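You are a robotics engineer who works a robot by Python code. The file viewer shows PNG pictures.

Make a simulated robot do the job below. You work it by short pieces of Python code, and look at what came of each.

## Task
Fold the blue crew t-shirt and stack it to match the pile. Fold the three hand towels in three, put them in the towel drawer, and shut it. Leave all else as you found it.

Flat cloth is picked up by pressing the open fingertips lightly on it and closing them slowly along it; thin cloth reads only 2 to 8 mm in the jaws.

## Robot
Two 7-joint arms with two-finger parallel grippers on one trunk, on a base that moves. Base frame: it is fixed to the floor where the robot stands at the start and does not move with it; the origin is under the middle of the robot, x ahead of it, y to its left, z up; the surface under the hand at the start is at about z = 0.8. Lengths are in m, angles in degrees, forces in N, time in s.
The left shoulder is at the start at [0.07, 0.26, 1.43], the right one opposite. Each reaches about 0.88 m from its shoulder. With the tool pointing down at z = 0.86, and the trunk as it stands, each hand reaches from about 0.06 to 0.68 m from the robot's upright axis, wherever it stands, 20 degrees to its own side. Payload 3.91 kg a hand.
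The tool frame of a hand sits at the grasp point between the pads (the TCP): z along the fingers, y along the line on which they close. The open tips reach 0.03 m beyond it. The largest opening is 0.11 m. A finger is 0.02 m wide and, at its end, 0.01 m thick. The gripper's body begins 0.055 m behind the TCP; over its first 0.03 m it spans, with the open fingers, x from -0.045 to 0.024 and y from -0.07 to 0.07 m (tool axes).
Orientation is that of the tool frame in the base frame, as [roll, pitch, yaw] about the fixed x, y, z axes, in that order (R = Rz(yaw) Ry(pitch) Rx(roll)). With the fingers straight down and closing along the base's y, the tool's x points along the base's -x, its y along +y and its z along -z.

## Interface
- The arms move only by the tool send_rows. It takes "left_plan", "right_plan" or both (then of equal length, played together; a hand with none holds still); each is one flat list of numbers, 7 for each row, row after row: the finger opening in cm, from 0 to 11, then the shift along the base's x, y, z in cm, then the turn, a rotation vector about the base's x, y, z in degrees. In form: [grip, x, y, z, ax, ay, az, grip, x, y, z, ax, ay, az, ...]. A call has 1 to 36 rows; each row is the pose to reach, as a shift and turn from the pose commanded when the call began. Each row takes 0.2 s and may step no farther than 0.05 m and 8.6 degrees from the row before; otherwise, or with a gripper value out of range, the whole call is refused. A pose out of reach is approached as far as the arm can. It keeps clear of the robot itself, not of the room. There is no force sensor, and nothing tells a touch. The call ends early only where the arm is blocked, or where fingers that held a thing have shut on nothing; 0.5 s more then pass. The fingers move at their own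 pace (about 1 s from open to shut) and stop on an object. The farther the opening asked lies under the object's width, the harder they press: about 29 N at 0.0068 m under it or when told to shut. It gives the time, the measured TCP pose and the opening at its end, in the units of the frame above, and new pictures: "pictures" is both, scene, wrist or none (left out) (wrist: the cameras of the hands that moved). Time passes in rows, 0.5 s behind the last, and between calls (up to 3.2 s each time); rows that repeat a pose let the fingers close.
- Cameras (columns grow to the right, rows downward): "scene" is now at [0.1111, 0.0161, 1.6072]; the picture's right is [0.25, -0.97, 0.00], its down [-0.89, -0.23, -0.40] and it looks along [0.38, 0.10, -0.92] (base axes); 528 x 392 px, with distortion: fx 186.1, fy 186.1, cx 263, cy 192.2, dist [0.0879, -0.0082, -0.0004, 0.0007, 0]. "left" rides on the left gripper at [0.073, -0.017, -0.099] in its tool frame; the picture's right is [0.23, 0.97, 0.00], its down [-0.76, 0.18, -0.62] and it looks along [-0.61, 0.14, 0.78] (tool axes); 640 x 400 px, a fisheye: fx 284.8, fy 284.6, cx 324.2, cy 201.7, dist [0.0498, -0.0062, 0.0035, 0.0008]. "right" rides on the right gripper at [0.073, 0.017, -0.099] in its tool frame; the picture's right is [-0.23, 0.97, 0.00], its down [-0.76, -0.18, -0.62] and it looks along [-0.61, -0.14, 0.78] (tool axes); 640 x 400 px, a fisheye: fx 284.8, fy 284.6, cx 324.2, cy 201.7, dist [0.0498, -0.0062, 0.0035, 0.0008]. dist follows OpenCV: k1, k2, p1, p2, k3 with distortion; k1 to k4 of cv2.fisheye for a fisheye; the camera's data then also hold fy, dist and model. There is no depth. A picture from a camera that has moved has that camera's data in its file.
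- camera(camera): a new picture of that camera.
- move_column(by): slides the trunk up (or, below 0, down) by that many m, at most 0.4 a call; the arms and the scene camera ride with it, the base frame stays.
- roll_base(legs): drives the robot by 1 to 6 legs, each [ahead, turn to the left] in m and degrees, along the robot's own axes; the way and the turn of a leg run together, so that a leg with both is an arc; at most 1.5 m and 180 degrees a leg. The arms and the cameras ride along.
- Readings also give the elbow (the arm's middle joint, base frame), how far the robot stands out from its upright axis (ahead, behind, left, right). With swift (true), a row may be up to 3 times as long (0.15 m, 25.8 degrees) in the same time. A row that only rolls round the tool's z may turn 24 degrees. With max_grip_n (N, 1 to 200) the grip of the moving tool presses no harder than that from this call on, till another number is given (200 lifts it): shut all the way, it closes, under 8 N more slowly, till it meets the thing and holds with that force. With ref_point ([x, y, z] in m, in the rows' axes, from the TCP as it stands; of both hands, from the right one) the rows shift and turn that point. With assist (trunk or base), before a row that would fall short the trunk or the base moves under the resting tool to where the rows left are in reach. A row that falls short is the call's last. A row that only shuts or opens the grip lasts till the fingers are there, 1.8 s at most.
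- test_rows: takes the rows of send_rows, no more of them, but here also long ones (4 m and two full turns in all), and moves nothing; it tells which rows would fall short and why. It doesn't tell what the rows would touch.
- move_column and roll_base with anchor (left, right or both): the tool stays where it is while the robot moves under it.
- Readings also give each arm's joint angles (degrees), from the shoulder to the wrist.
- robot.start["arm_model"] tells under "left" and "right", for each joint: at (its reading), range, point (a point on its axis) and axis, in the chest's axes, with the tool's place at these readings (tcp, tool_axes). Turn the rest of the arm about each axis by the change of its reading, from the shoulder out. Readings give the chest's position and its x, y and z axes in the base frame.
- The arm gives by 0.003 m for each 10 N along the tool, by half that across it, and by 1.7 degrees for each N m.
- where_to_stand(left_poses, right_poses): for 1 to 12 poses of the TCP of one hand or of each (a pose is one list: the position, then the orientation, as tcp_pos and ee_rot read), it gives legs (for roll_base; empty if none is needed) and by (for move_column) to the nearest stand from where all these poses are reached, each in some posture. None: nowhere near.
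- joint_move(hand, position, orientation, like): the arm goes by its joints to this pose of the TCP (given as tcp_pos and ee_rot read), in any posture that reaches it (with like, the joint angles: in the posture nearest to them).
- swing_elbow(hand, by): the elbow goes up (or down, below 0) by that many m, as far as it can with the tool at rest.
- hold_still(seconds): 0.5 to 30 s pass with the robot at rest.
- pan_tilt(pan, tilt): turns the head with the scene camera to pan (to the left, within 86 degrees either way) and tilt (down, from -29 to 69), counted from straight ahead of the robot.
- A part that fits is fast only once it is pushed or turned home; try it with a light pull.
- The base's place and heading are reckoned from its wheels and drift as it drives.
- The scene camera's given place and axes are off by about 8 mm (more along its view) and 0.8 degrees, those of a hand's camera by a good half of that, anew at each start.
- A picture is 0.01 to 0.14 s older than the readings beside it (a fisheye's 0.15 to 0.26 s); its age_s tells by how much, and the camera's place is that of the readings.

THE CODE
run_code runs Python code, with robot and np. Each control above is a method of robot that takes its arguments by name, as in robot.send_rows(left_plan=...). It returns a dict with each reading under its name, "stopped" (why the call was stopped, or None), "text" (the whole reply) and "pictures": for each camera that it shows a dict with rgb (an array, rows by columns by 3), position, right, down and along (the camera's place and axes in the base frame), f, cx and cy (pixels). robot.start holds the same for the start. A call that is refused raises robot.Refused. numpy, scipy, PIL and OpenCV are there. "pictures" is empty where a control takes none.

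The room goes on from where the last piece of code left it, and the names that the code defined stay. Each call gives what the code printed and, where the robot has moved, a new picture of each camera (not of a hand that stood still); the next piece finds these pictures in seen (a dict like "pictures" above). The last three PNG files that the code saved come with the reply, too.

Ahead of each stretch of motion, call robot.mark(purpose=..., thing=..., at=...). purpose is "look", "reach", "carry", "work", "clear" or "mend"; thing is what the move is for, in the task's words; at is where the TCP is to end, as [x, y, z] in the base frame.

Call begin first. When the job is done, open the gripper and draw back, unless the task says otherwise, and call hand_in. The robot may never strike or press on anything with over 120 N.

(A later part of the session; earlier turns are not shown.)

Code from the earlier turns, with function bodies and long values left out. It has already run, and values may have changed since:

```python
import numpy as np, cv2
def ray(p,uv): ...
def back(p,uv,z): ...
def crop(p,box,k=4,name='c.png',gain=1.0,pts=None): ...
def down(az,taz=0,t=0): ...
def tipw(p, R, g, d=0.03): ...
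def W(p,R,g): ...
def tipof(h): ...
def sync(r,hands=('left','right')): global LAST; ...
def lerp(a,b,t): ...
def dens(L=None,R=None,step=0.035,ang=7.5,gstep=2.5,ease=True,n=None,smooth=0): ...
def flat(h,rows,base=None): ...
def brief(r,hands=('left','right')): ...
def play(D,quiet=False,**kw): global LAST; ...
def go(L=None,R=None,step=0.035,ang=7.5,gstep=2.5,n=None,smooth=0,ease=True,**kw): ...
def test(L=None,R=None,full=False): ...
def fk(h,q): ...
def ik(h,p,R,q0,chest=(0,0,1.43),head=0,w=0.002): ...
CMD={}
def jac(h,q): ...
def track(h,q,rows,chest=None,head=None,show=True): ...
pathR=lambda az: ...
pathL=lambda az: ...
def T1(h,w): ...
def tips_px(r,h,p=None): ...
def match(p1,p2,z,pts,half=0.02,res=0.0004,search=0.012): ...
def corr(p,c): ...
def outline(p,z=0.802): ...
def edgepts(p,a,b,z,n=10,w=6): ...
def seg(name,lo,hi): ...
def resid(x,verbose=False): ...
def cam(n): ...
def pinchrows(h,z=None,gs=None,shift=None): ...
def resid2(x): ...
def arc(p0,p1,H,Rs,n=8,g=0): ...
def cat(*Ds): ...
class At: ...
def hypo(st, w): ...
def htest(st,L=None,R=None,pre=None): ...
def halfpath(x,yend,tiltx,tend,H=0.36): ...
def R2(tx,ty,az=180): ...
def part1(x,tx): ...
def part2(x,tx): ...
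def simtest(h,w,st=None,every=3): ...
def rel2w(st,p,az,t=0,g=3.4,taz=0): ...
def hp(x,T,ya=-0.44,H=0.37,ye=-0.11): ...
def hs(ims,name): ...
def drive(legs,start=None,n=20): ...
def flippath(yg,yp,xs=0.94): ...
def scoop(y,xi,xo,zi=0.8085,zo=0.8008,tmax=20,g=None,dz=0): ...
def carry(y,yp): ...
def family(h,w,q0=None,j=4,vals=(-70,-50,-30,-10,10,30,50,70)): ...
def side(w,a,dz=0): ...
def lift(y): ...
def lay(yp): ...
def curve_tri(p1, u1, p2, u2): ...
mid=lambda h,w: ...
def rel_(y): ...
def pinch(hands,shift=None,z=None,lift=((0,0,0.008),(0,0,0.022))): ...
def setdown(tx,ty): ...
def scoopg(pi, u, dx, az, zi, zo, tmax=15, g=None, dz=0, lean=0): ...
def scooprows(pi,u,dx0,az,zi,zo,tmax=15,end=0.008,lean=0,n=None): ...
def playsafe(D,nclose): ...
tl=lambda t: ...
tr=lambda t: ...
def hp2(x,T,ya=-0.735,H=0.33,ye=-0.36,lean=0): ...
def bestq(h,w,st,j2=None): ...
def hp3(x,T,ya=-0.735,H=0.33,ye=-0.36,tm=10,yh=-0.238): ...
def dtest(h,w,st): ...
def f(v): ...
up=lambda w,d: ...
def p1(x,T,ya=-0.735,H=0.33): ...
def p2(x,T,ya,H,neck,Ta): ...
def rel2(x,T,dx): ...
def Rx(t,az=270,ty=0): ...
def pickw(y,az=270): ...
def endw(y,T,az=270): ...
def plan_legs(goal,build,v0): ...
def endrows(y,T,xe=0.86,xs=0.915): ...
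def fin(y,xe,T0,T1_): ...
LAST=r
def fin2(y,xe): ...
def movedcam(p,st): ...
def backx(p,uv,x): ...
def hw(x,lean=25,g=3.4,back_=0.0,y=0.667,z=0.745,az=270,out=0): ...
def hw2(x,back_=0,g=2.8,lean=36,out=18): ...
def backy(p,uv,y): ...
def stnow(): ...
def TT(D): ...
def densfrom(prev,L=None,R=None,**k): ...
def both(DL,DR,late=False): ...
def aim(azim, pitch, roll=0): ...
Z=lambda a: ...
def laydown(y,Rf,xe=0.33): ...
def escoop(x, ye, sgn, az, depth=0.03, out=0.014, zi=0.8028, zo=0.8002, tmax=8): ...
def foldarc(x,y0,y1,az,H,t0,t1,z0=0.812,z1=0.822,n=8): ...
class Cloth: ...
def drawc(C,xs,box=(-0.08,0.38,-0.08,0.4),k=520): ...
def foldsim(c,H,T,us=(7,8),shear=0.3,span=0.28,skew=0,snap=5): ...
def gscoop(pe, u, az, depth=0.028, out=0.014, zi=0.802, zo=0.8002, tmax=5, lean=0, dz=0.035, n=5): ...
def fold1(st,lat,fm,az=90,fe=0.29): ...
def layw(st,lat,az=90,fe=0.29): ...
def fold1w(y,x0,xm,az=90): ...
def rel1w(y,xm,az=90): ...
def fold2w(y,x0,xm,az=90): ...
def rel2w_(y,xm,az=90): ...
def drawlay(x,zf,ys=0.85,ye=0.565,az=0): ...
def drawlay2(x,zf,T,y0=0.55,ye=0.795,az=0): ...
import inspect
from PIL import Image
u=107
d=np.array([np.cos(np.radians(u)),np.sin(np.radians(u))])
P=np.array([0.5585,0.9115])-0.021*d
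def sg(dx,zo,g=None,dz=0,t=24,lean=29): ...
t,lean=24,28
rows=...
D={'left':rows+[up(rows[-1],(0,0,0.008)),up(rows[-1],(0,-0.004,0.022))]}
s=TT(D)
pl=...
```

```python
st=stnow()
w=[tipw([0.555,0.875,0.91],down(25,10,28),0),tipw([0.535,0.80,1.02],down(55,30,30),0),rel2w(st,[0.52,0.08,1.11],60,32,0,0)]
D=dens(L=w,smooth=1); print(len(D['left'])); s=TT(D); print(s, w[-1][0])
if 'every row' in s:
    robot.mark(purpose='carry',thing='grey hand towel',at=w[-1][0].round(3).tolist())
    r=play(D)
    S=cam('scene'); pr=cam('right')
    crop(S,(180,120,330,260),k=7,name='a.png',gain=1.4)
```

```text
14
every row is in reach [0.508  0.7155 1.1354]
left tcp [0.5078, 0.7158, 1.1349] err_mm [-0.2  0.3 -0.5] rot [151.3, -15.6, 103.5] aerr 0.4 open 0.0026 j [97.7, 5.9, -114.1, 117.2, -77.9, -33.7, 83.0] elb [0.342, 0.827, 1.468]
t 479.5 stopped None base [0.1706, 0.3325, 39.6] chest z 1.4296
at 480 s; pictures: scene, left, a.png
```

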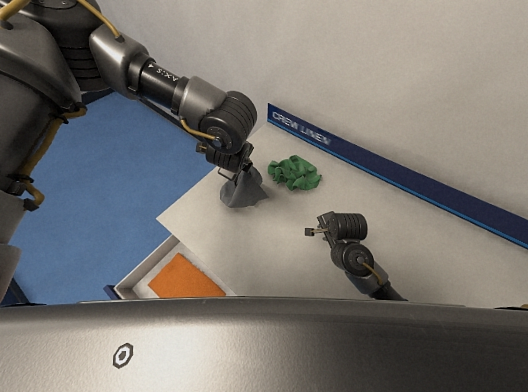

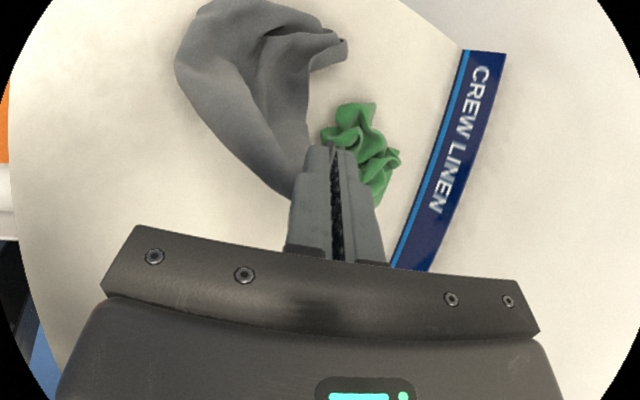

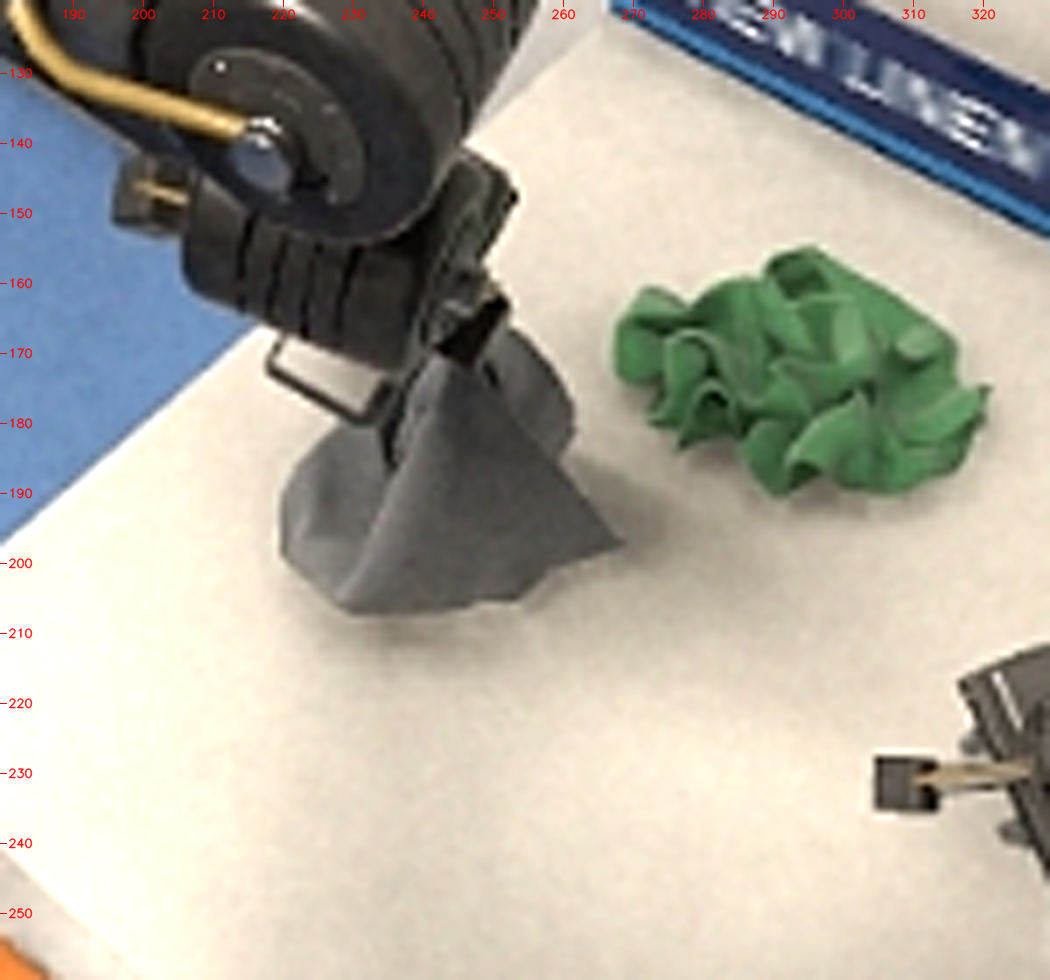

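```python
A=tipof('left'); print(A)
def onsph(p,uv,A,r):
    dd=ray(p,uv); dd=dd/np.linalg.norm(dd); o=np.array(p['position']); b=dd@(A-o); c=b*b-((A-o)@(A-o)-r*r)
    return o+dd*(b+np.sqrt(max(c,0)))
for r_ in (0.28,0.29,0.30): print(onsph(S,(269,197),A,r_).round(3))
for uv in [(269,197),(260,200),(253,205),(240,206),(229,207),(220,197),(262,180)]:
    print(uv,[back(S,uv,z)[:2].round(3) for z in (0.80,0.83,0.86)])
pl=cam('left')
Image.fromarray(pr['rgb']).resize((1280,800),Image.LANCZOS).save('r.png')
crop(pl,(160,0,420,220),k=5,name='b.png',gain=1.4)
```

```text
[0.5203 0.7256 1.11  ]
[[0.598 0.656 0.85 ]]
[[0.602 0.66  0.84 ]]
[[0.606 0.663 0.83 ]]
(269, 197) [array([0.62 , 0.672]), array([0.606, 0.663]), array([0.593, 0.653])]
(260, 200) [array([0.579, 0.696]), array([0.567, 0.685]), array([0.556, 0.675])]
(253, 205) [array([0.537, 0.704]), array([0.527, 0.693]), array([0.517, 0.683])]
(240, 206) [array([0.494, 0.748]), array([0.485, 0.736]), array([0.477, 0.724])]
(229, 207) [array([0.457, 0.785]), array([0.45 , 0.771]), array([0.443, 0.757])]
(220, 197) [array([0.468, 0.857]), array([0.46, 0.84]), array([0.453, 0.824])]
(262, 180) [array([0.675, 0.762]), array([0.659, 0.749]), array([0.644, 0.736])]
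at 482 s; pictures: r.png, b.png
```

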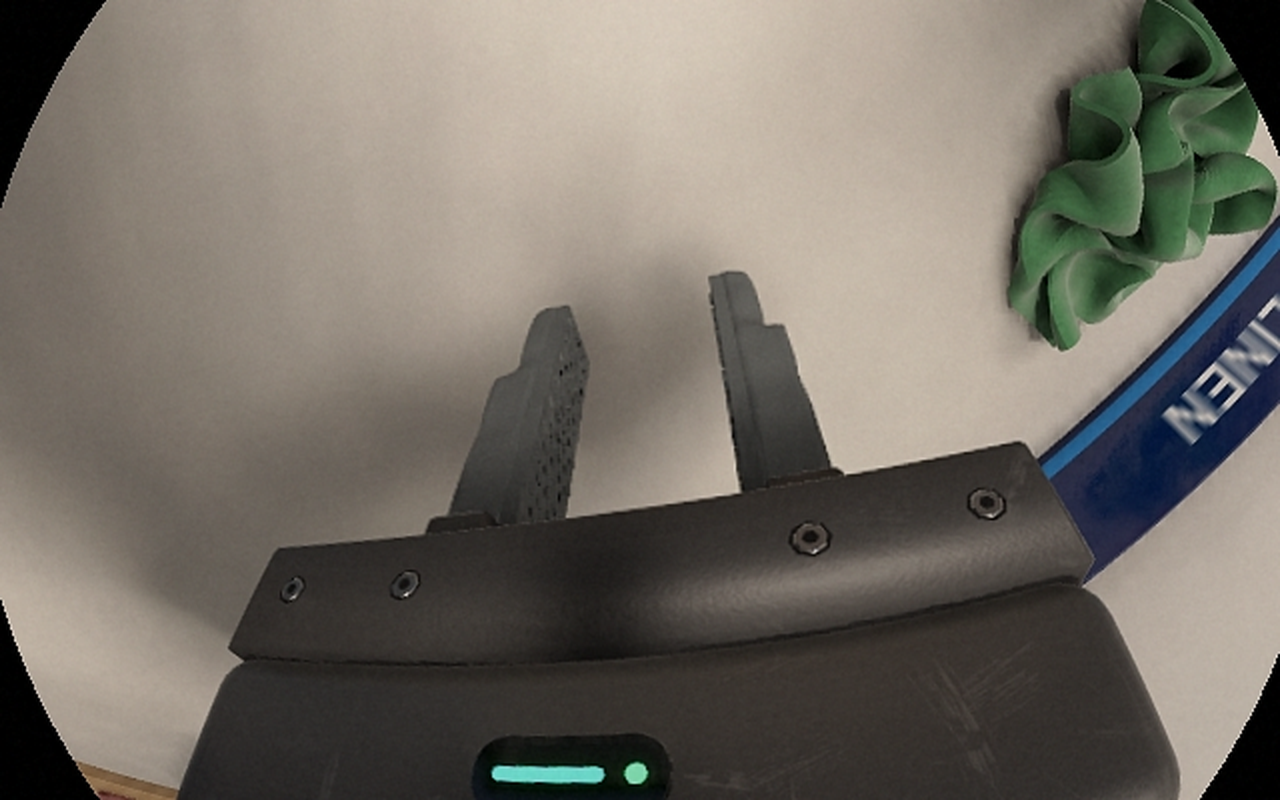

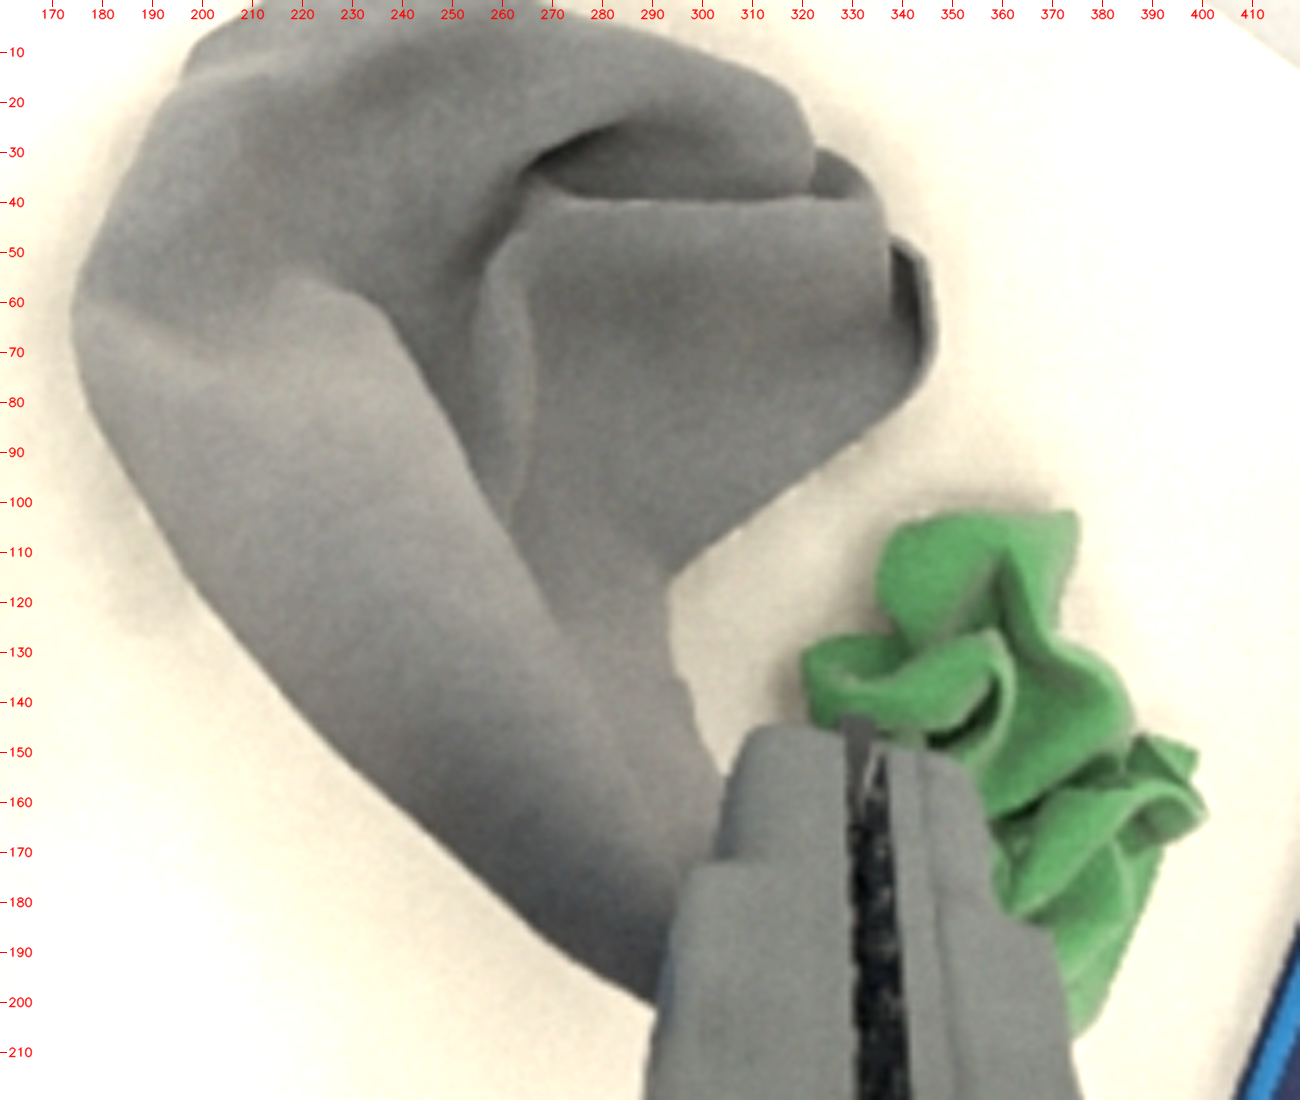

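```python
B=np.array([0.602,0.66,0.84])
for azim,pitch in ((135,25),(135,35),(125,30),(120,35)):
    R=down(azim,azim,90-pitch); zt=R.apply([0,0,1])
    tgt=B+np.array([0,0,0.012])+zt*0.022
    w=[tipw(tgt-zt*0.10,R,5.0),tipw(tgt,R,5.0)]
    D=dens(R=w); print(azim,pitch,len(D['right']),TT(D)[:200])
```

```text
135 25 14 right hand would fall short: row 6, 7, 8, 9, 10, 11, 12, 13, 14 (row 6: the arm would meet the robot's body; short by 0.022 m and 7.0 degrees; the last pose is in reach with the trunk moved by -0.1 m;
135 35 13 right hand would fall short: row 6, 7, 8, 9, 10, 11, 12, 13 (row 6: the arm would meet the robot's body; short by 0.004 m and 1.0 degrees; another posture of the arm reaches the last pose; with assist
125 30 13 right hand would fall short: row 6, 7, 8, 9, 10, 11, 12, 13 (row 6: the arm would meet the robot's body; short by 0.02 m and 6.0 degrees; another posture of the arm reaches the last pose; with assist 
120 35 13 right hand would fall short: row 6, 7, 8, 9, 10, 11, 12, 13 (row 6: the arm would meet the robot's body; short by 0.022 m and 7.0 degrees; another posture of the arm reaches the last pose; with assist
at 482 s; pictures: scene
```

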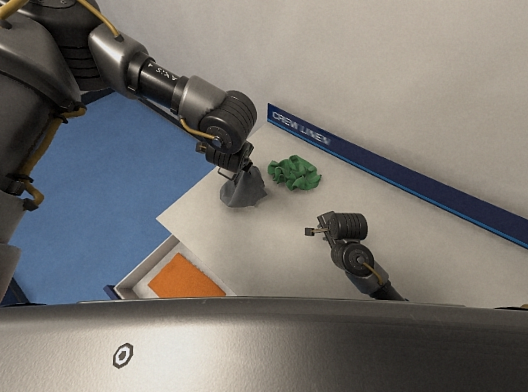

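```python
S=cam('scene'); crop(S,(200,140,300,230),k=10,name='a.png',gain=1.5)
st=stnow()
for azim,pitch in ((135,25),(135,35),(135,45),(135,55),(120,45),(110,35),(110,45)):
    R=down(azim,azim,90-pitch); zt=R.apply([0,0,1])
    tgt=B+np.array([0,0,0.012])+zt*0.022
    for via in ([],[tipw([0.68,0.50,0.93],down(145,100,15),4.5)]):
        w=via+[tipw(tgt-zt*0.10,R,5.0),tipw(tgt,R,5.0)]
        D=dens(R=w,smooth=1 if via else 0); print(azim,pitch,len(via),len(D['right']),TT(D)[:170])
```

```text
135 25 0 14 right hand would fall short: row 6, 7, 8, 9, 10, 11, 12, 13, 14 (row 6: the arm would meet the robot's body; short by 0.022 m and 7.0 degrees; the last pose is in reach w
135 25 1 16 right hand would fall short: row 9, 10, 11, 12, 13, 14, 15, 16 (row 9: the arm would meet the robot's body; short by 0.015 m and 7.0 degrees; the last pose is in reach wi
135 35 0 13 right hand would fall short: row 6, 7, 8, 9, 10, 11, 12, 13 (row 6: the arm would meet the robot's body; short by 0.004 m and 1.0 degrees; another posture of the arm reac
135 35 1 15 right hand would fall short: row 9, 10, 11, 12, 13, 14, 15 (row 9: the arm would meet the robot's body; short by 0.016 m and 6.0 degrees; another posture of the arm reach
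135 45 0 11 right hand would fall short: row 6, 7, 8, 9, 10, 11 (row 6: the arm would meet the robot's body; short by 0.01 m and 2.0 degrees; another posture of the arm reaches the l
135 45 1 13 right hand would fall short: row 9, 10, 11, 12, 13 (row 9: the arm would meet the robot's body; short by 0.023 m and 7.0 degrees; another posture of the arm reaches the l
135 55 0 11 right hand would fall short: row 7, 8, 9, 10, 11 (row 7: the arm would meet the robot's body; short by 0.034 m and 6.0 degrees; another posture of the arm reaches the las
135 55 1 12 right hand would fall short: row 8, 9, 10, 11, 12 (row 8: the arm would meet the robot's body; short by 0.031 m and 7.0 degrees; another posture of the arm reaches the la
120 45 0 12 right hand would fall short: row 6, 7, 8, 9, 10, 11, 12 (row 6: the arm would meet the robot's body; short by 0.026 m and 7.0 degrees; another posture of the arm reaches 
120 45 1 14 right hand would fall short: row 9, 10, 11, 12, 13, 14 (row 9: the arm would meet the robot's body; short by 0.02 m and 7.0 degrees; another posture of the arm reaches th
110 35 0 13 right hand would fall short: row 5, 6, 7, 8, 9, 10, 11, 12, 13 (row 5: the arm would meet the robot's body; short by 0.022 m and 7.0 degrees; another posture of the arm r
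110 35 1 16 right hand would fall short: row 9, 10, 11, 12, 13, 14, 15, 16 (row 9: the arm would meet the robot's body; short by 0.014 m and 7.0 degrees; another posture of the arm r
110 45 0 12 right hand would fall short: row 6, 7, 8, 9, 10, 11, 12 (row 6: the arm would meet the robot's body; short by 0.023 m and 7.0 degrees; another posture of the arm reaches 
110 45 1 15 right hand would fall short: row 8, 9, 10, 11, 12, 13, 14, 15 (row 8: the arm would meet the robot's body; short by 0.016 m and 7.0 degrees; another posture of the arm re
at 482 s; pictures: scene, a.png
```

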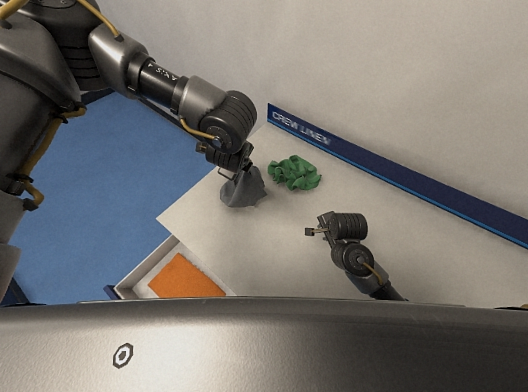

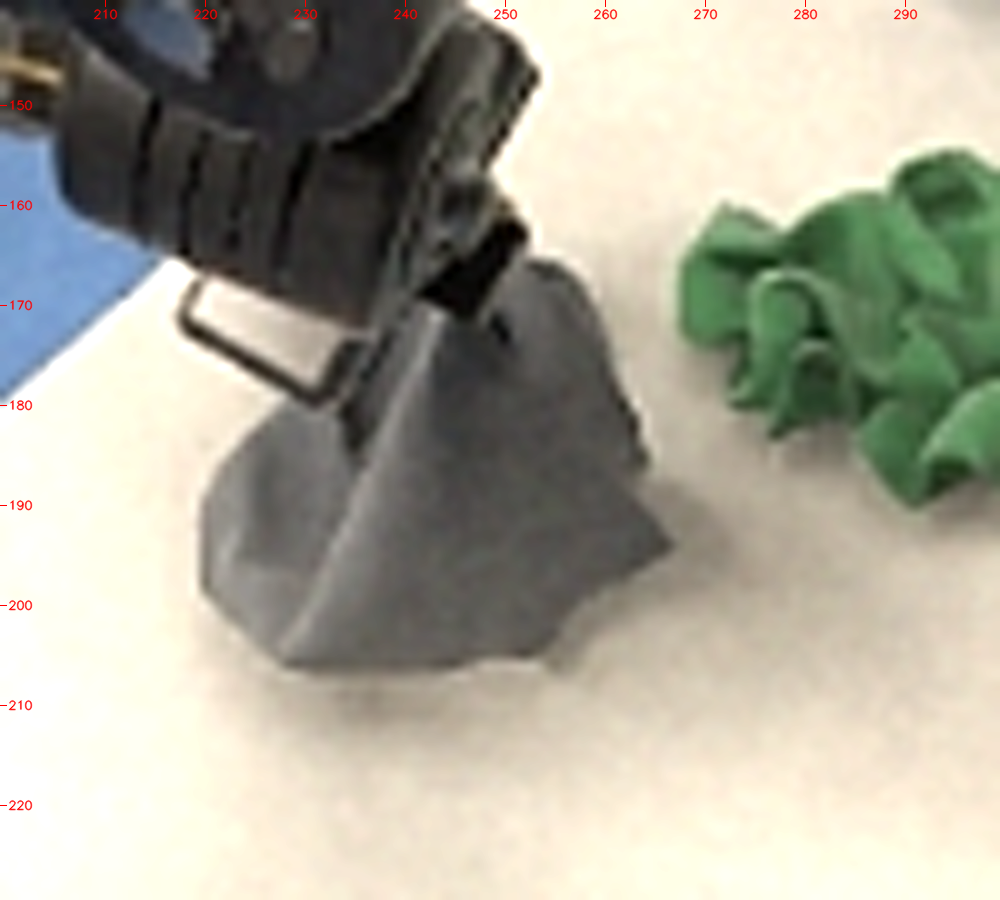

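```python
am=robot.start['arm_model']['right']
print([ (j['range']) for j in (am['joints'] if isinstance(am,dict) and 'joints' in am else [])] or am)
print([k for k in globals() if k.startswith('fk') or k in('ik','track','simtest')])
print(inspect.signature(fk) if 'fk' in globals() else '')
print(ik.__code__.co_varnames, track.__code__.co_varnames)
B=onsph(S,(267,194),tipof('left'),0.29).ravel(); print(B)
R=down(140,140,55); zt=R.apply([0,0,1]); tgt=B+np.array([0,0,0.012])+zt*0.022; w=tipw(tgt,R,5)
q0=np.array(LAST['right_joint angles'],float)
print(ik('right',w[0],R,q0,chest=LAST['chest position'],head=39.6))
```

```text
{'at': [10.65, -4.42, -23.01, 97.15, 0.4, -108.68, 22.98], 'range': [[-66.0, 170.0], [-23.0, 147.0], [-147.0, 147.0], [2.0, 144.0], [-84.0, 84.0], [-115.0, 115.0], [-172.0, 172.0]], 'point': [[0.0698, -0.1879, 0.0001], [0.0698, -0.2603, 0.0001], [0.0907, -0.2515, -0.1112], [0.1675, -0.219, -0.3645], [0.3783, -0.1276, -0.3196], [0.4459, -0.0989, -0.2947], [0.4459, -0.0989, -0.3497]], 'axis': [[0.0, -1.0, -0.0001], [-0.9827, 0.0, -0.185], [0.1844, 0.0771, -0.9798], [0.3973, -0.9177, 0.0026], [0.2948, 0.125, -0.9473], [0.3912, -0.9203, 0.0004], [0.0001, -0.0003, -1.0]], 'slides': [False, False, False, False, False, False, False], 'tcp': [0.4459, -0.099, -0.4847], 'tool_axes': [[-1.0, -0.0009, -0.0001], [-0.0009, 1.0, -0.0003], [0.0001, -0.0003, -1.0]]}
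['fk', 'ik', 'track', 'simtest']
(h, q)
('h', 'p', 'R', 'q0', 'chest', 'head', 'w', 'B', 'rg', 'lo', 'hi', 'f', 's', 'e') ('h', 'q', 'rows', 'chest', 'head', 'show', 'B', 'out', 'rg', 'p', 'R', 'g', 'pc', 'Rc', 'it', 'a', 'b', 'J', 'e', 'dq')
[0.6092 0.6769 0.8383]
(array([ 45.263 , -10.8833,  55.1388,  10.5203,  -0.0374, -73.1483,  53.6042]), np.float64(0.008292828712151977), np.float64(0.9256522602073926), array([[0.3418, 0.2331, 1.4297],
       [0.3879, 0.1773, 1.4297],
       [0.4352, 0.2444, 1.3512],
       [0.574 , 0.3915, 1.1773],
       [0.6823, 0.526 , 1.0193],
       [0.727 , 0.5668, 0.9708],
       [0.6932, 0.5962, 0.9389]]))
at 482 s; pictures: none, as the robot has not moved
```

```python
st=stnow()
for Brel in ([0.50,-0.08,0.86],[0.52,-0.10,0.92],[0.55,-0.08,0.98],[0.56,-0.12,1.0],[0.45,-0.1,0.9]):
  for azim,pitch in ((90,30),(90,50),(70,30),(70,50),(50,35)):
    w1=rel2w(st,Brel,azim,90-pitch,5,azim); R=w1[1]; zt=R.apply([0,0,1])
    w=[(w1[0]-zt*0.08,R,5),w1]
    D=dens(R=w); print(Brel,azim,pitch,len(D['right']),TT(D)[:130].replace('right hand would fall short:',''))
```

```text
[0.5, -0.08, 0.86] 90 30 13  row 6, 7, 8, 9, 10, 11, 12, 13 (row 6: the arm would meet the robot's body; short by 0.016 m and 7.0 
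[0.5, -0.08, 0.86] 90 50 10  row 6, 7, 8, 9, 10 (row 6: the arm would meet the robot's body; short by 0.019 m and 5.0 degrees; ano
[0.5, -0.08, 0.86] 70 30 13  row 7, 8, 9, 10, 11, 12, 13 (row 7: the arm would meet the robot's body; short by 0.013 m and 7.0 deg
[0.5, -0.08, 0.86] 70 50 11  row 7, 8, 9, 10, 11 (row 7: the arm would meet the robot's body; short by 0.017 m and 7.0 degrees; an
[0.5, -0.08, 0.86] 50 35 14  row 6, 7, 8, 9, 10, 11, 12, 13, 14 (row 6: the arm would meet the robot's body; short by 0.011 m and 
[0.52, -0.1, 0.92] 90 30 13  row 6, 7, 8, 9, 10, 11, 12, 13 (row 6: the arm would meet the robot's body; short by 0.017 m and 7.0 
[0.52, -0.1, 0.92] 90 50 10  row 5, 6, 7, 8, 9, 10 (row 5: the arm would meet the robot's body; short by 0.011 m and 3.0 degrees; 
[0.52, -0.1, 0.92] 70 30 13  row 6, 7, 8, 9, 10, 11, 12, 13 (row 6: the arm would meet the robot's body; short by 0.007 m and 3.0 
[0.52, -0.1, 0.92] 70 50 11  row 7, 8, 9, 10, 11 (row 7: the arm would meet the robot's body; short by 0.011 m and 4.0 degrees; an
[0.52, -0.1, 0.92] 50 35 14  row 8, 9, 10, 11, 12, 13, 14 (row 8: the arm would meet the robot's body; short by 0.012 m and 7.0 de
[0.55, -0.08, 0.98] 90 30 13  row 5, 6, 7, 8, 9, 10, 11, 12, 13 (row 5: joint 6 at its end (1 is at the shoulder); short by 0.012 m
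[0.55, -0.08, 0.98] 90 50 11  row 5, 6, 7, 8, 9, 10, 11 (row 5: the arm would meet the robot's body; short by 0.025 m and 5.0 degre
[0.55, -0.08, 0.98] 70 30 13  row 6, 7, 8, 9, 10, 11, 12, 13 (row 6: the arm would meet the robot's body; short by 0.012 m and 4.0 
[0.55, -0.08, 0.98] 70 50 11  row 6, 7, 8, 9, 10, 11 (row 6: the arm would meet the robot's body; short by 0.011 m and 3.0 degrees;
[0.55, -0.08, 0.98] 50 35 14  row 9, 10, 11, 12, 13, 14 (row 9: the arm would meet the robot's body; short by 0.008 m and 3.0 degre
[0.56, -0.12, 1.0] 90 30 13  row 5, 6, 7, 8, 9, 10, 11, 12, 13 (row 5: the arm would meet the robot's body; short by 0.021 m and 6
[0.56, -0.12, 1.0] 90 50 11  row 4, 5, 6, 7, 8, 9, 10, 11 (row 4: the arm would meet the robot's body; short by 0.006 m and 1.0 de
[0.56, -0.12, 1.0] 70 30 13  row 6, 7, 8, 9, 10, 11, 12, 13 (row 6: the arm would meet the robot's body; short by 0.022 m and 7.0 
[0.56, -0.12, 1.0] 70 50 11  row 5, 6, 7, 8, 9, 10, 11 (row 5: the arm would meet the robot's body; short by 0.008 m and 2.0 degre
[0.56, -0.12, 1.0] 50 35 14  row 9, 10, 11, 12, 13, 14 (row 9: the arm would meet the robot's body; short by 0.019 m and 7.0 degre
[0.45, -0.1, 0.9] 90 30 13  row 6, 7, 8, 9, 10, 11, 12, 13 (row 6: the arm would meet the robot's body; short by 0.011 m and 7.0 
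[0.45, -0.1, 0.9] 90 50 10  row 5, 6, 7, 8, 9, 10 (row 5: the arm would meet the robot's body; short by 0.006 m and 2.0 degrees; 
[0.45, -0.1, 0.9] 70 30 13  row 7, 8, 9, 10, 11, 12, 13 (row 7: the arm would meet the robot's body; short by 0.011 m and 10.0 de
[0.45, -0.1, 0.9] 70 50 11  row 7, 8, 9, 10, 11 (row 7: the arm would meet the robot's body; short by 0.006 m and 3.0 degrees; an
[0.45, -0.1, 0.9] 50 35 14  row 7, 8, 9, 10, 11, 12, 13, 14 (row 7: the arm would meet the robot's body; short by 0.006 m and 6.0
at 482 s; pictures: scene
```

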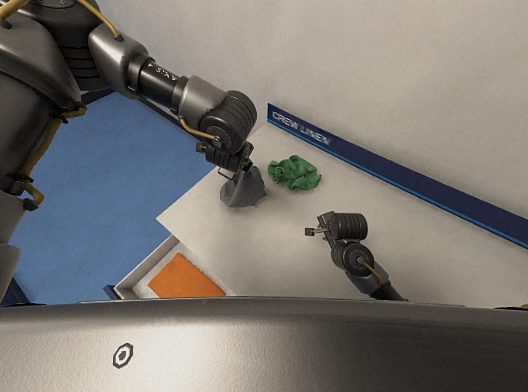

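```python
st=stnow()
legs=plan_legs((0.013,0.244,0),lambda v:[(v[0],0),(v[1],v[2])],[-0.07,-0.1,-40])
legs1=plan_legs((0.013,0.244,0),lambda v:[(v[0],v[1]),(v[2],v[3])],[-0.09,-10,-0.09,-30])
for p in ([0.48,-0.04,1.11],[0.48,-0.06,1.11],[0.5,-0.02,1.11]):
  for az,t in ((60,30),(70,30),(60,38)):
    w=[rel2w(st,p,az,t,0,0)]; print(p,az,t,TT(dens(L=w))[:150])
```

```text
[[-0.0882, 0.0], [-0.0972, -39.6]] [-0.  0.  0.]
end [0.013 0.244 0.   ] mast max x 0.199 nearest leg 0.631
[[-0.133, -9.8], [-0.0506, -29.8]] [-0.  0.  0.]
end [ 0.013  0.244 -0.   ] mast max x 0.196 nearest leg 0.632
[0.48, -0.04, 1.11] 60 30 every row is in reach
[0.48, -0.04, 1.11] 70 30 every row is in reach
[0.48, -0.04, 1.11] 60 38 every row is in reach
[0.48, -0.06, 1.11] 60 30 every row is in reach
[0.48, -0.06, 1.11] 70 30 every row is in reach
[0.48, -0.06, 1.11] 60 38 every row is in reach
[0.5, -0.02, 1.11] 60 30 every row is in reach
[0.5, -0.02, 1.11] 70 30 every row is in reach
[0.5, -0.02, 1.11] 60 38 every row is in reach
at 482 s; pictures: scene
```

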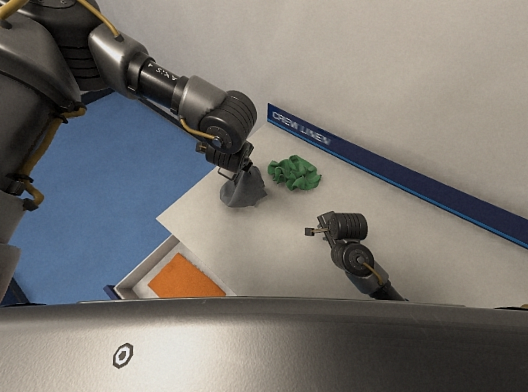

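```python
robot.mark(purpose='carry',thing='grey hand towel',at=[0.52,0.31,1.135])
r=robot.roll_base(legs=[[-0.0882,0.0],[-0.0972,-39.6]]); sync(r); brief(r)
S=cam('scene'); crop(S,(170,120,330,260),k=7,name='a.png',gain=1.4); print(tipof('left'))
```

```text
left tcp [0.5214, 0.32, 1.1352] err_mm [0. 0. 0.] rot [151.5, -15.5, 63.0] aerr 0.0 open 0.0026 j [97.9, 6.0, -113.8, 117.3, -78.1, -33.3, 82.8] elb [0.466, 0.512, 1.468]
right tcp [0.3639, 0.023, 0.9287] err_mm [0. 0. 0.] rot [167.1, 4.9, 108.7] aerr 0.0 open 0.0357 j [-7.0, 18.5, -34.4, 120.5, 38.6, -94.0, 69.7] elb [0.059, -0.117, 1.064]
t 484.8 stopped None base [0.013, 0.2479, -0.9] chest z 1.4286
[0.5374 0.3198 1.1098]
at 485 s; pictures: scene, right, left, a.png
```

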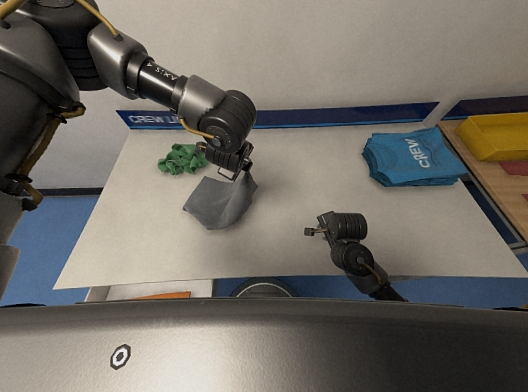

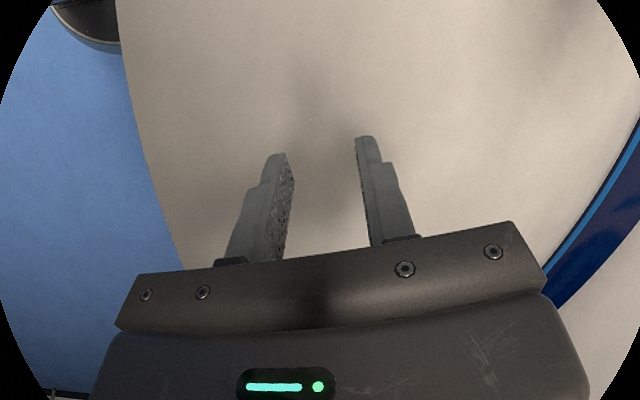

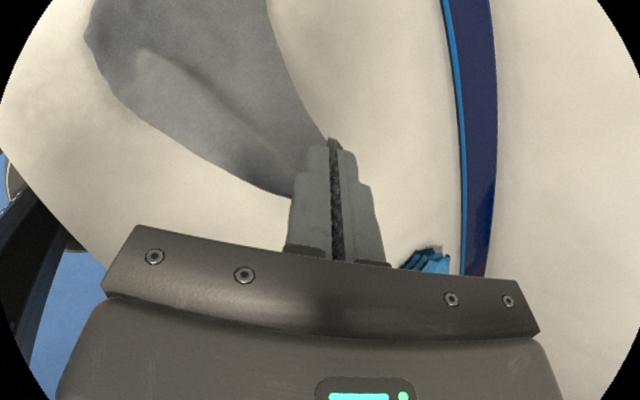

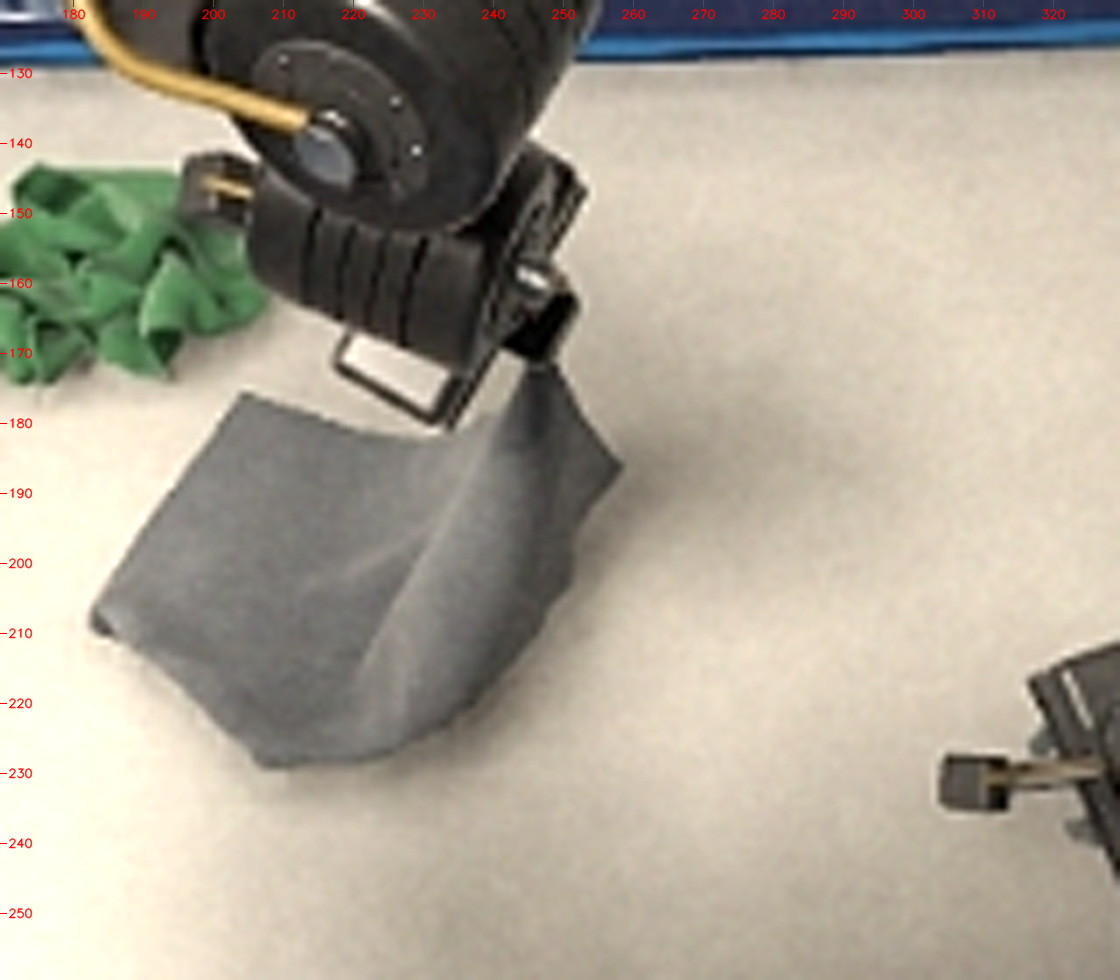

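```python
S=cam('scene'); crop(S,(170,150,280,245),k=10,name='a.png',gain=1.5); A=tipof('left')
print(onsph(S,(258.3,186),A,0.29).round(3))
for uv in [(258.3,186),(252,195),(251,202),(244,213),(235,222),(222,228),(207,229),(197,218),(183,208),(204,176),(225,182)]:
    print(uv,[back(S,uv,z)[:2].round(3) for z in (0.80,0.83)], round(float(np.linalg.norm(back(S,uv,0.805)-A)),3))
```

```text
[[0.619 0.265 0.837]]
(258.3, 186) [array([0.641, 0.266]), array([0.623, 0.265])] 0.326
(252, 195) [array([0.59 , 0.297]), array([0.573, 0.295])] 0.31
(251, 202) [array([0.551, 0.301]), array([0.536, 0.299])] 0.306
(244, 213) [array([0.495, 0.333]), array([0.482, 0.329])] 0.308
(235, 222) [array([0.452, 0.372]), array([0.44 , 0.367])] 0.321
(222, 228) [array([0.425, 0.427]), array([0.414, 0.421])] 0.343
(207, 229) [array([0.422, 0.492]), array([0.411, 0.483])] 0.369
(197, 218) [array([0.475, 0.545]), array([0.462, 0.533])] 0.383
(183, 208) [array([0.526, 0.617]), array([0.512, 0.603])] 0.424
(204, 176) [array([0.707, 0.546]), array([0.686, 0.535])] 0.413
(225, 182) [array([0.668, 0.435]), array([0.648, 0.428])] 0.35
at 488 s; pictures: a.png
```

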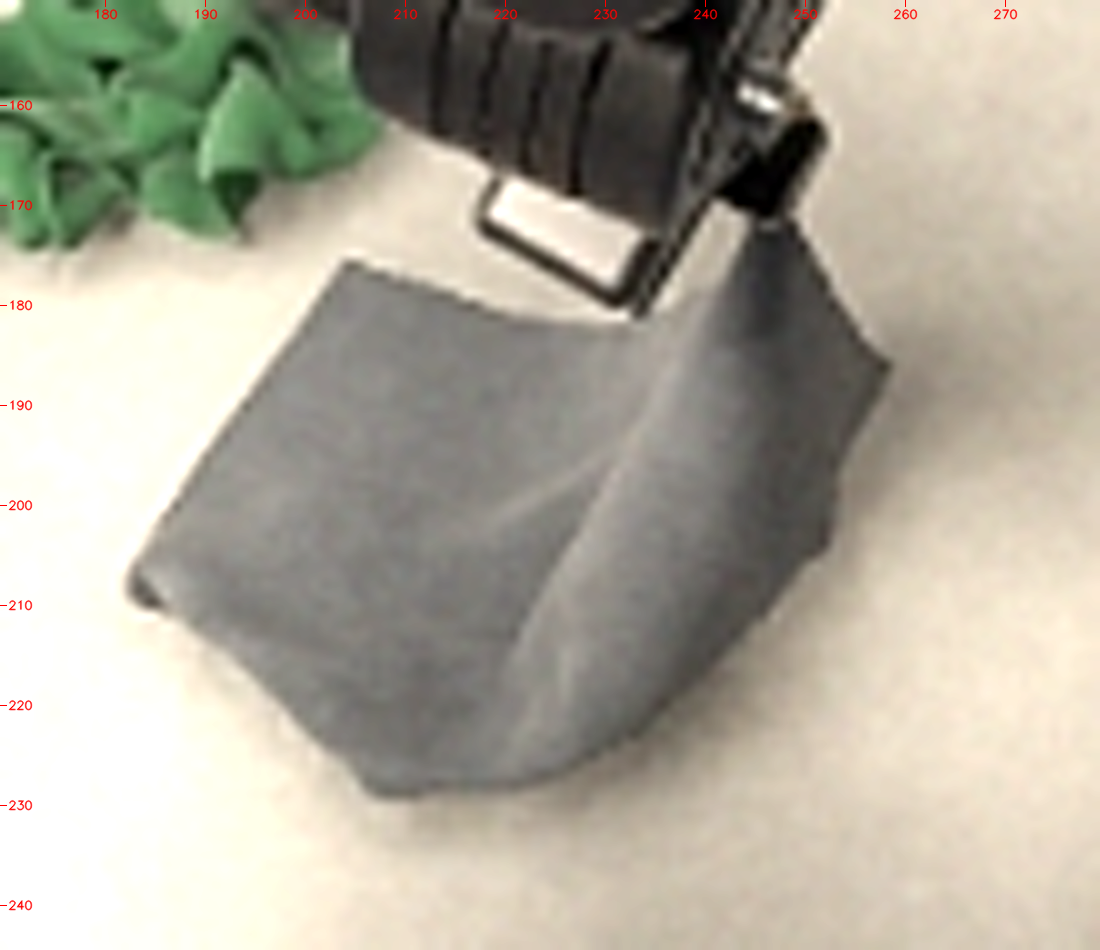

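```python
st=stnow()
w=[rel2w(st,[0.445,-0.05,1.11],65,28,0,0)]
D=dens(L=w,step=0.028); s=TT(D); print(s,len(D['left']))
if 'every row' in s:
    robot.mark(purpose='carry',thing='grey hand towel',at=w[-1][0].round(3).tolist())
    r=play(D)
    S=cam('scene'); crop(S,(190,160,320,270),k=9,name='a.png',gain=1.5); print(tipof('left'))
```

```text
every row is in reach 7
left tcp [0.442, 0.1904, 1.1369] err_mm [-1.1 -0.7  0.4] rot [154.1, -11.4, 66.7] aerr 0.2 open 0.0026 j [104.9, -19.0, -115.7, 110.9, -74.4, -19.3, 105.2] elb [0.4261, 0.352, 1.504]
t 490.1 stopped None base [0.0131, 0.2479, -0.9] chest z 1.4276
[0.4572 0.1909 1.11  ]
at 490 s; pictures: scene, left, a.png
```

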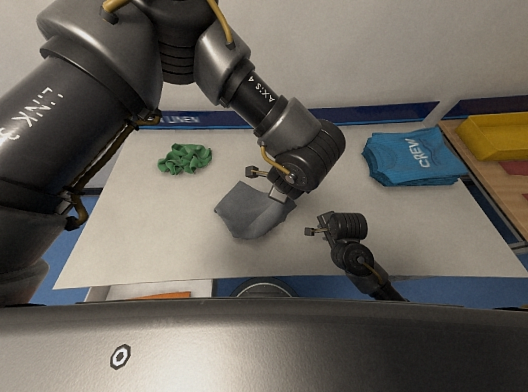

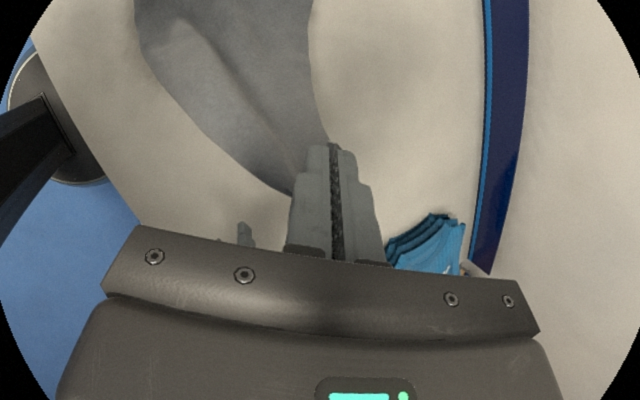

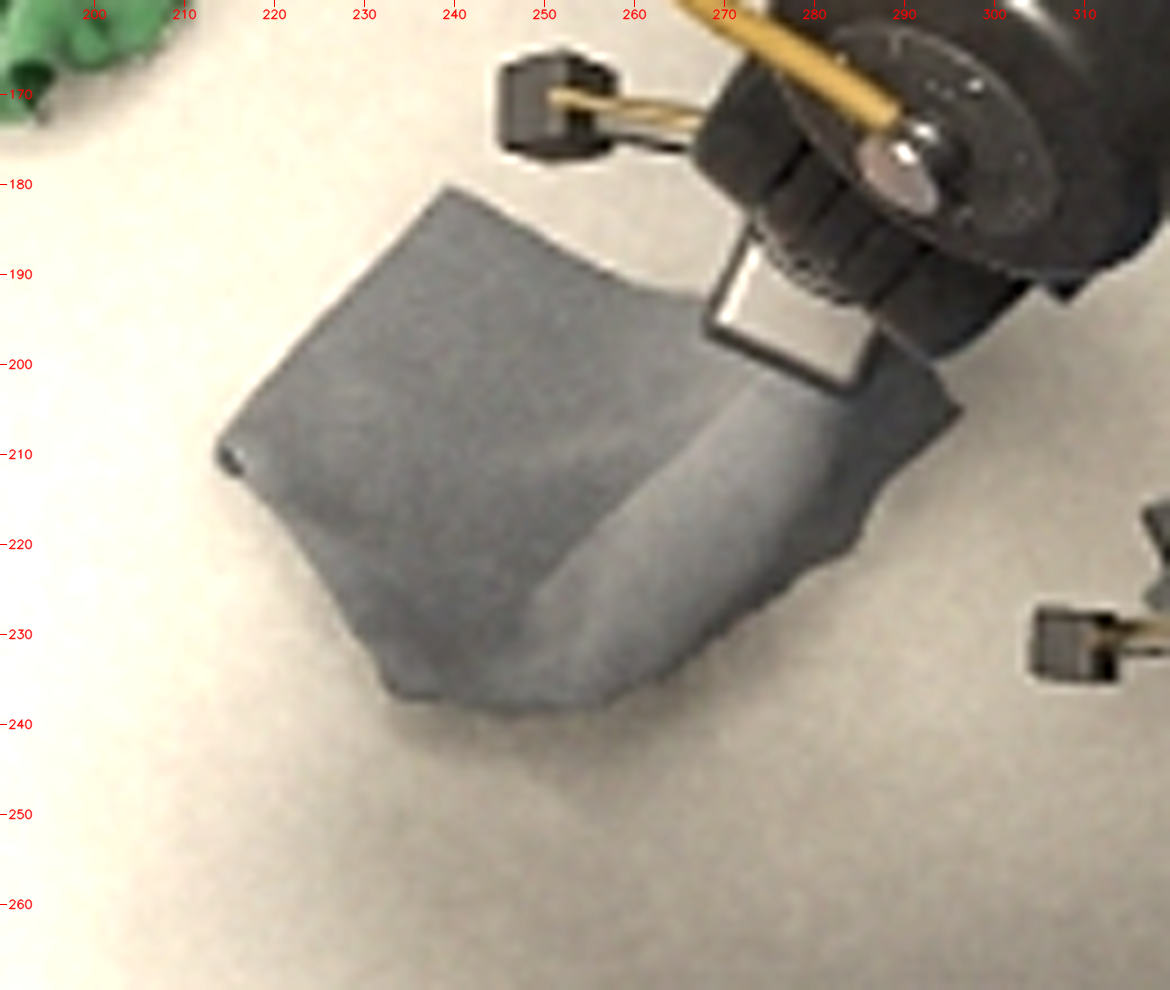

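```python
S=cam('scene'); crop(S,(190,160,320,270),k=9,name='a.png',gain=1.5); A=tipof('left')
B=onsph(S,(296.3,205),A,0.29).ravel(); print(B.round(3))
for uv in [(296.3,205),(287,214),(284,221),(272,229),(258,237),(234,237),(214,210),(239,180)]:
    print(uv,[back(S,uv,z)[:2].round(3) for z in (0.80,0.83)], round(float(np.linalg.norm(back(S,uv,0.805)-A)),3))
```

```text
[0.511 0.094 0.842]
(296.3, 205) [array([0.532, 0.086]), array([0.517, 0.092])] 0.33
(287, 214) [array([0.486, 0.133]), array([0.473, 0.138])] 0.311
(284, 221) [array([0.452, 0.15 ]), array([0.441, 0.153])] 0.308
(272, 229) [array([0.416, 0.206]), array([0.405, 0.207])] 0.308
(258, 237) [array([0.381, 0.268]), array([0.372, 0.267])] 0.324
(234, 237) [array([0.383, 0.371]), array([0.374, 0.367])] 0.362
(214, 210) [array([0.512, 0.473]), array([0.498, 0.464])] 0.418
(239, 180) [array([0.679, 0.365]), array([0.659, 0.36 ])] 0.413
at 493 s; pictures: a.png
```

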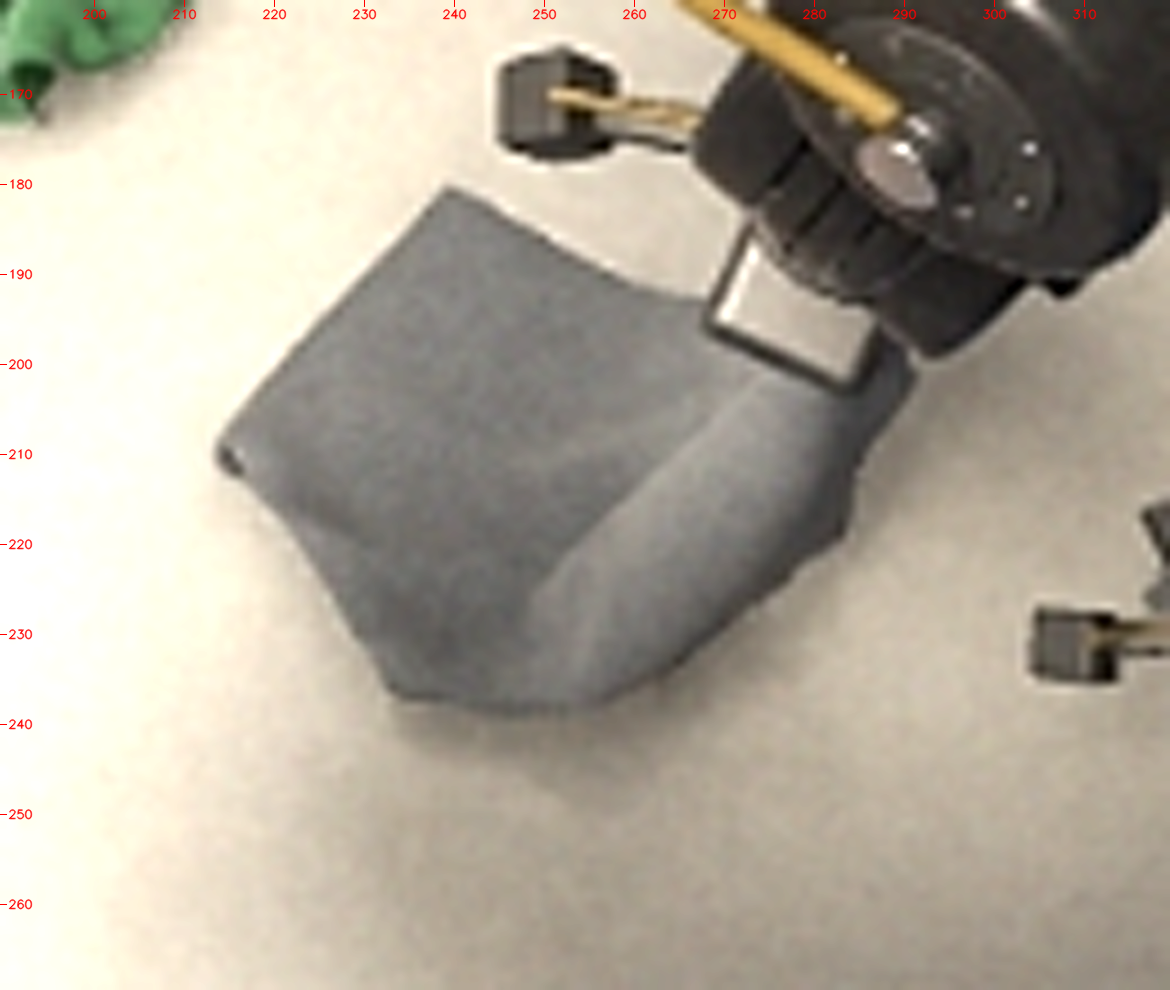

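```python
A=tipof('left'); n=np.array([np.cos(np.radians(60)),np.sin(np.radians(60)),0])
wl=[tipw([*(A+s_*n)[:2],z],down(65+15*s_/0.24,0,28),0) for s_,z in ((0.03,1.092),(0.07,1.066),(0.12,1.03),(0.18,0.985),(0.235,0.945))]
DL=dens(L=wl,step=0.022)
DR=dens(R=[tipw([0.535,0.125,0.905],down(85,0,3),4.4)],step=0.03)
D=both(DL,DR,late=True); s=TT(D); print(s,len(DL['left']),len(DR['right']))
if 'every row' in s:
    robot.mark(purpose='work',thing='grey hand towel: lay its second corner flat',at=wl[-1][0].round(3).tolist())
    r=play(D)
    S=cam('scene'); crop(S,(190,150,320,260),k=9,name='a.png',gain=1.5); pr=cam('right'); crop(pr,(180,0,460,260),k=4,name='b.png',gain=1.5)
```

```text
every row is in reach 15 8
left tcp [0.56, 0.394, 0.9713] err_mm [-0.6 -0.4 -0.2] rot [152.3, -4.6, 80.8] aerr 0.2 open 0.0026 j [80.4, 18.2, -123.3, 97.4, -47.6, -40.7, 64.9] elb [0.45, 0.594, 1.351]
right tcp [0.5327, 0.1252, 0.935] err_mm [-0.7  0.2  0. ] rot [177.1, -0.3, 85.0] aerr 0.1 open 0.0427 j [22.1, -3.1, -31.5, 80.9, 40.0, -101.6, 85.4] elb [0.247, 0.02, 1.09]
t 497.1 stopped None base [0.0131, 0.2479, -0.9] chest z 1.4288
at 498 s; pictures: scene, right, left, a.png, b.png
```

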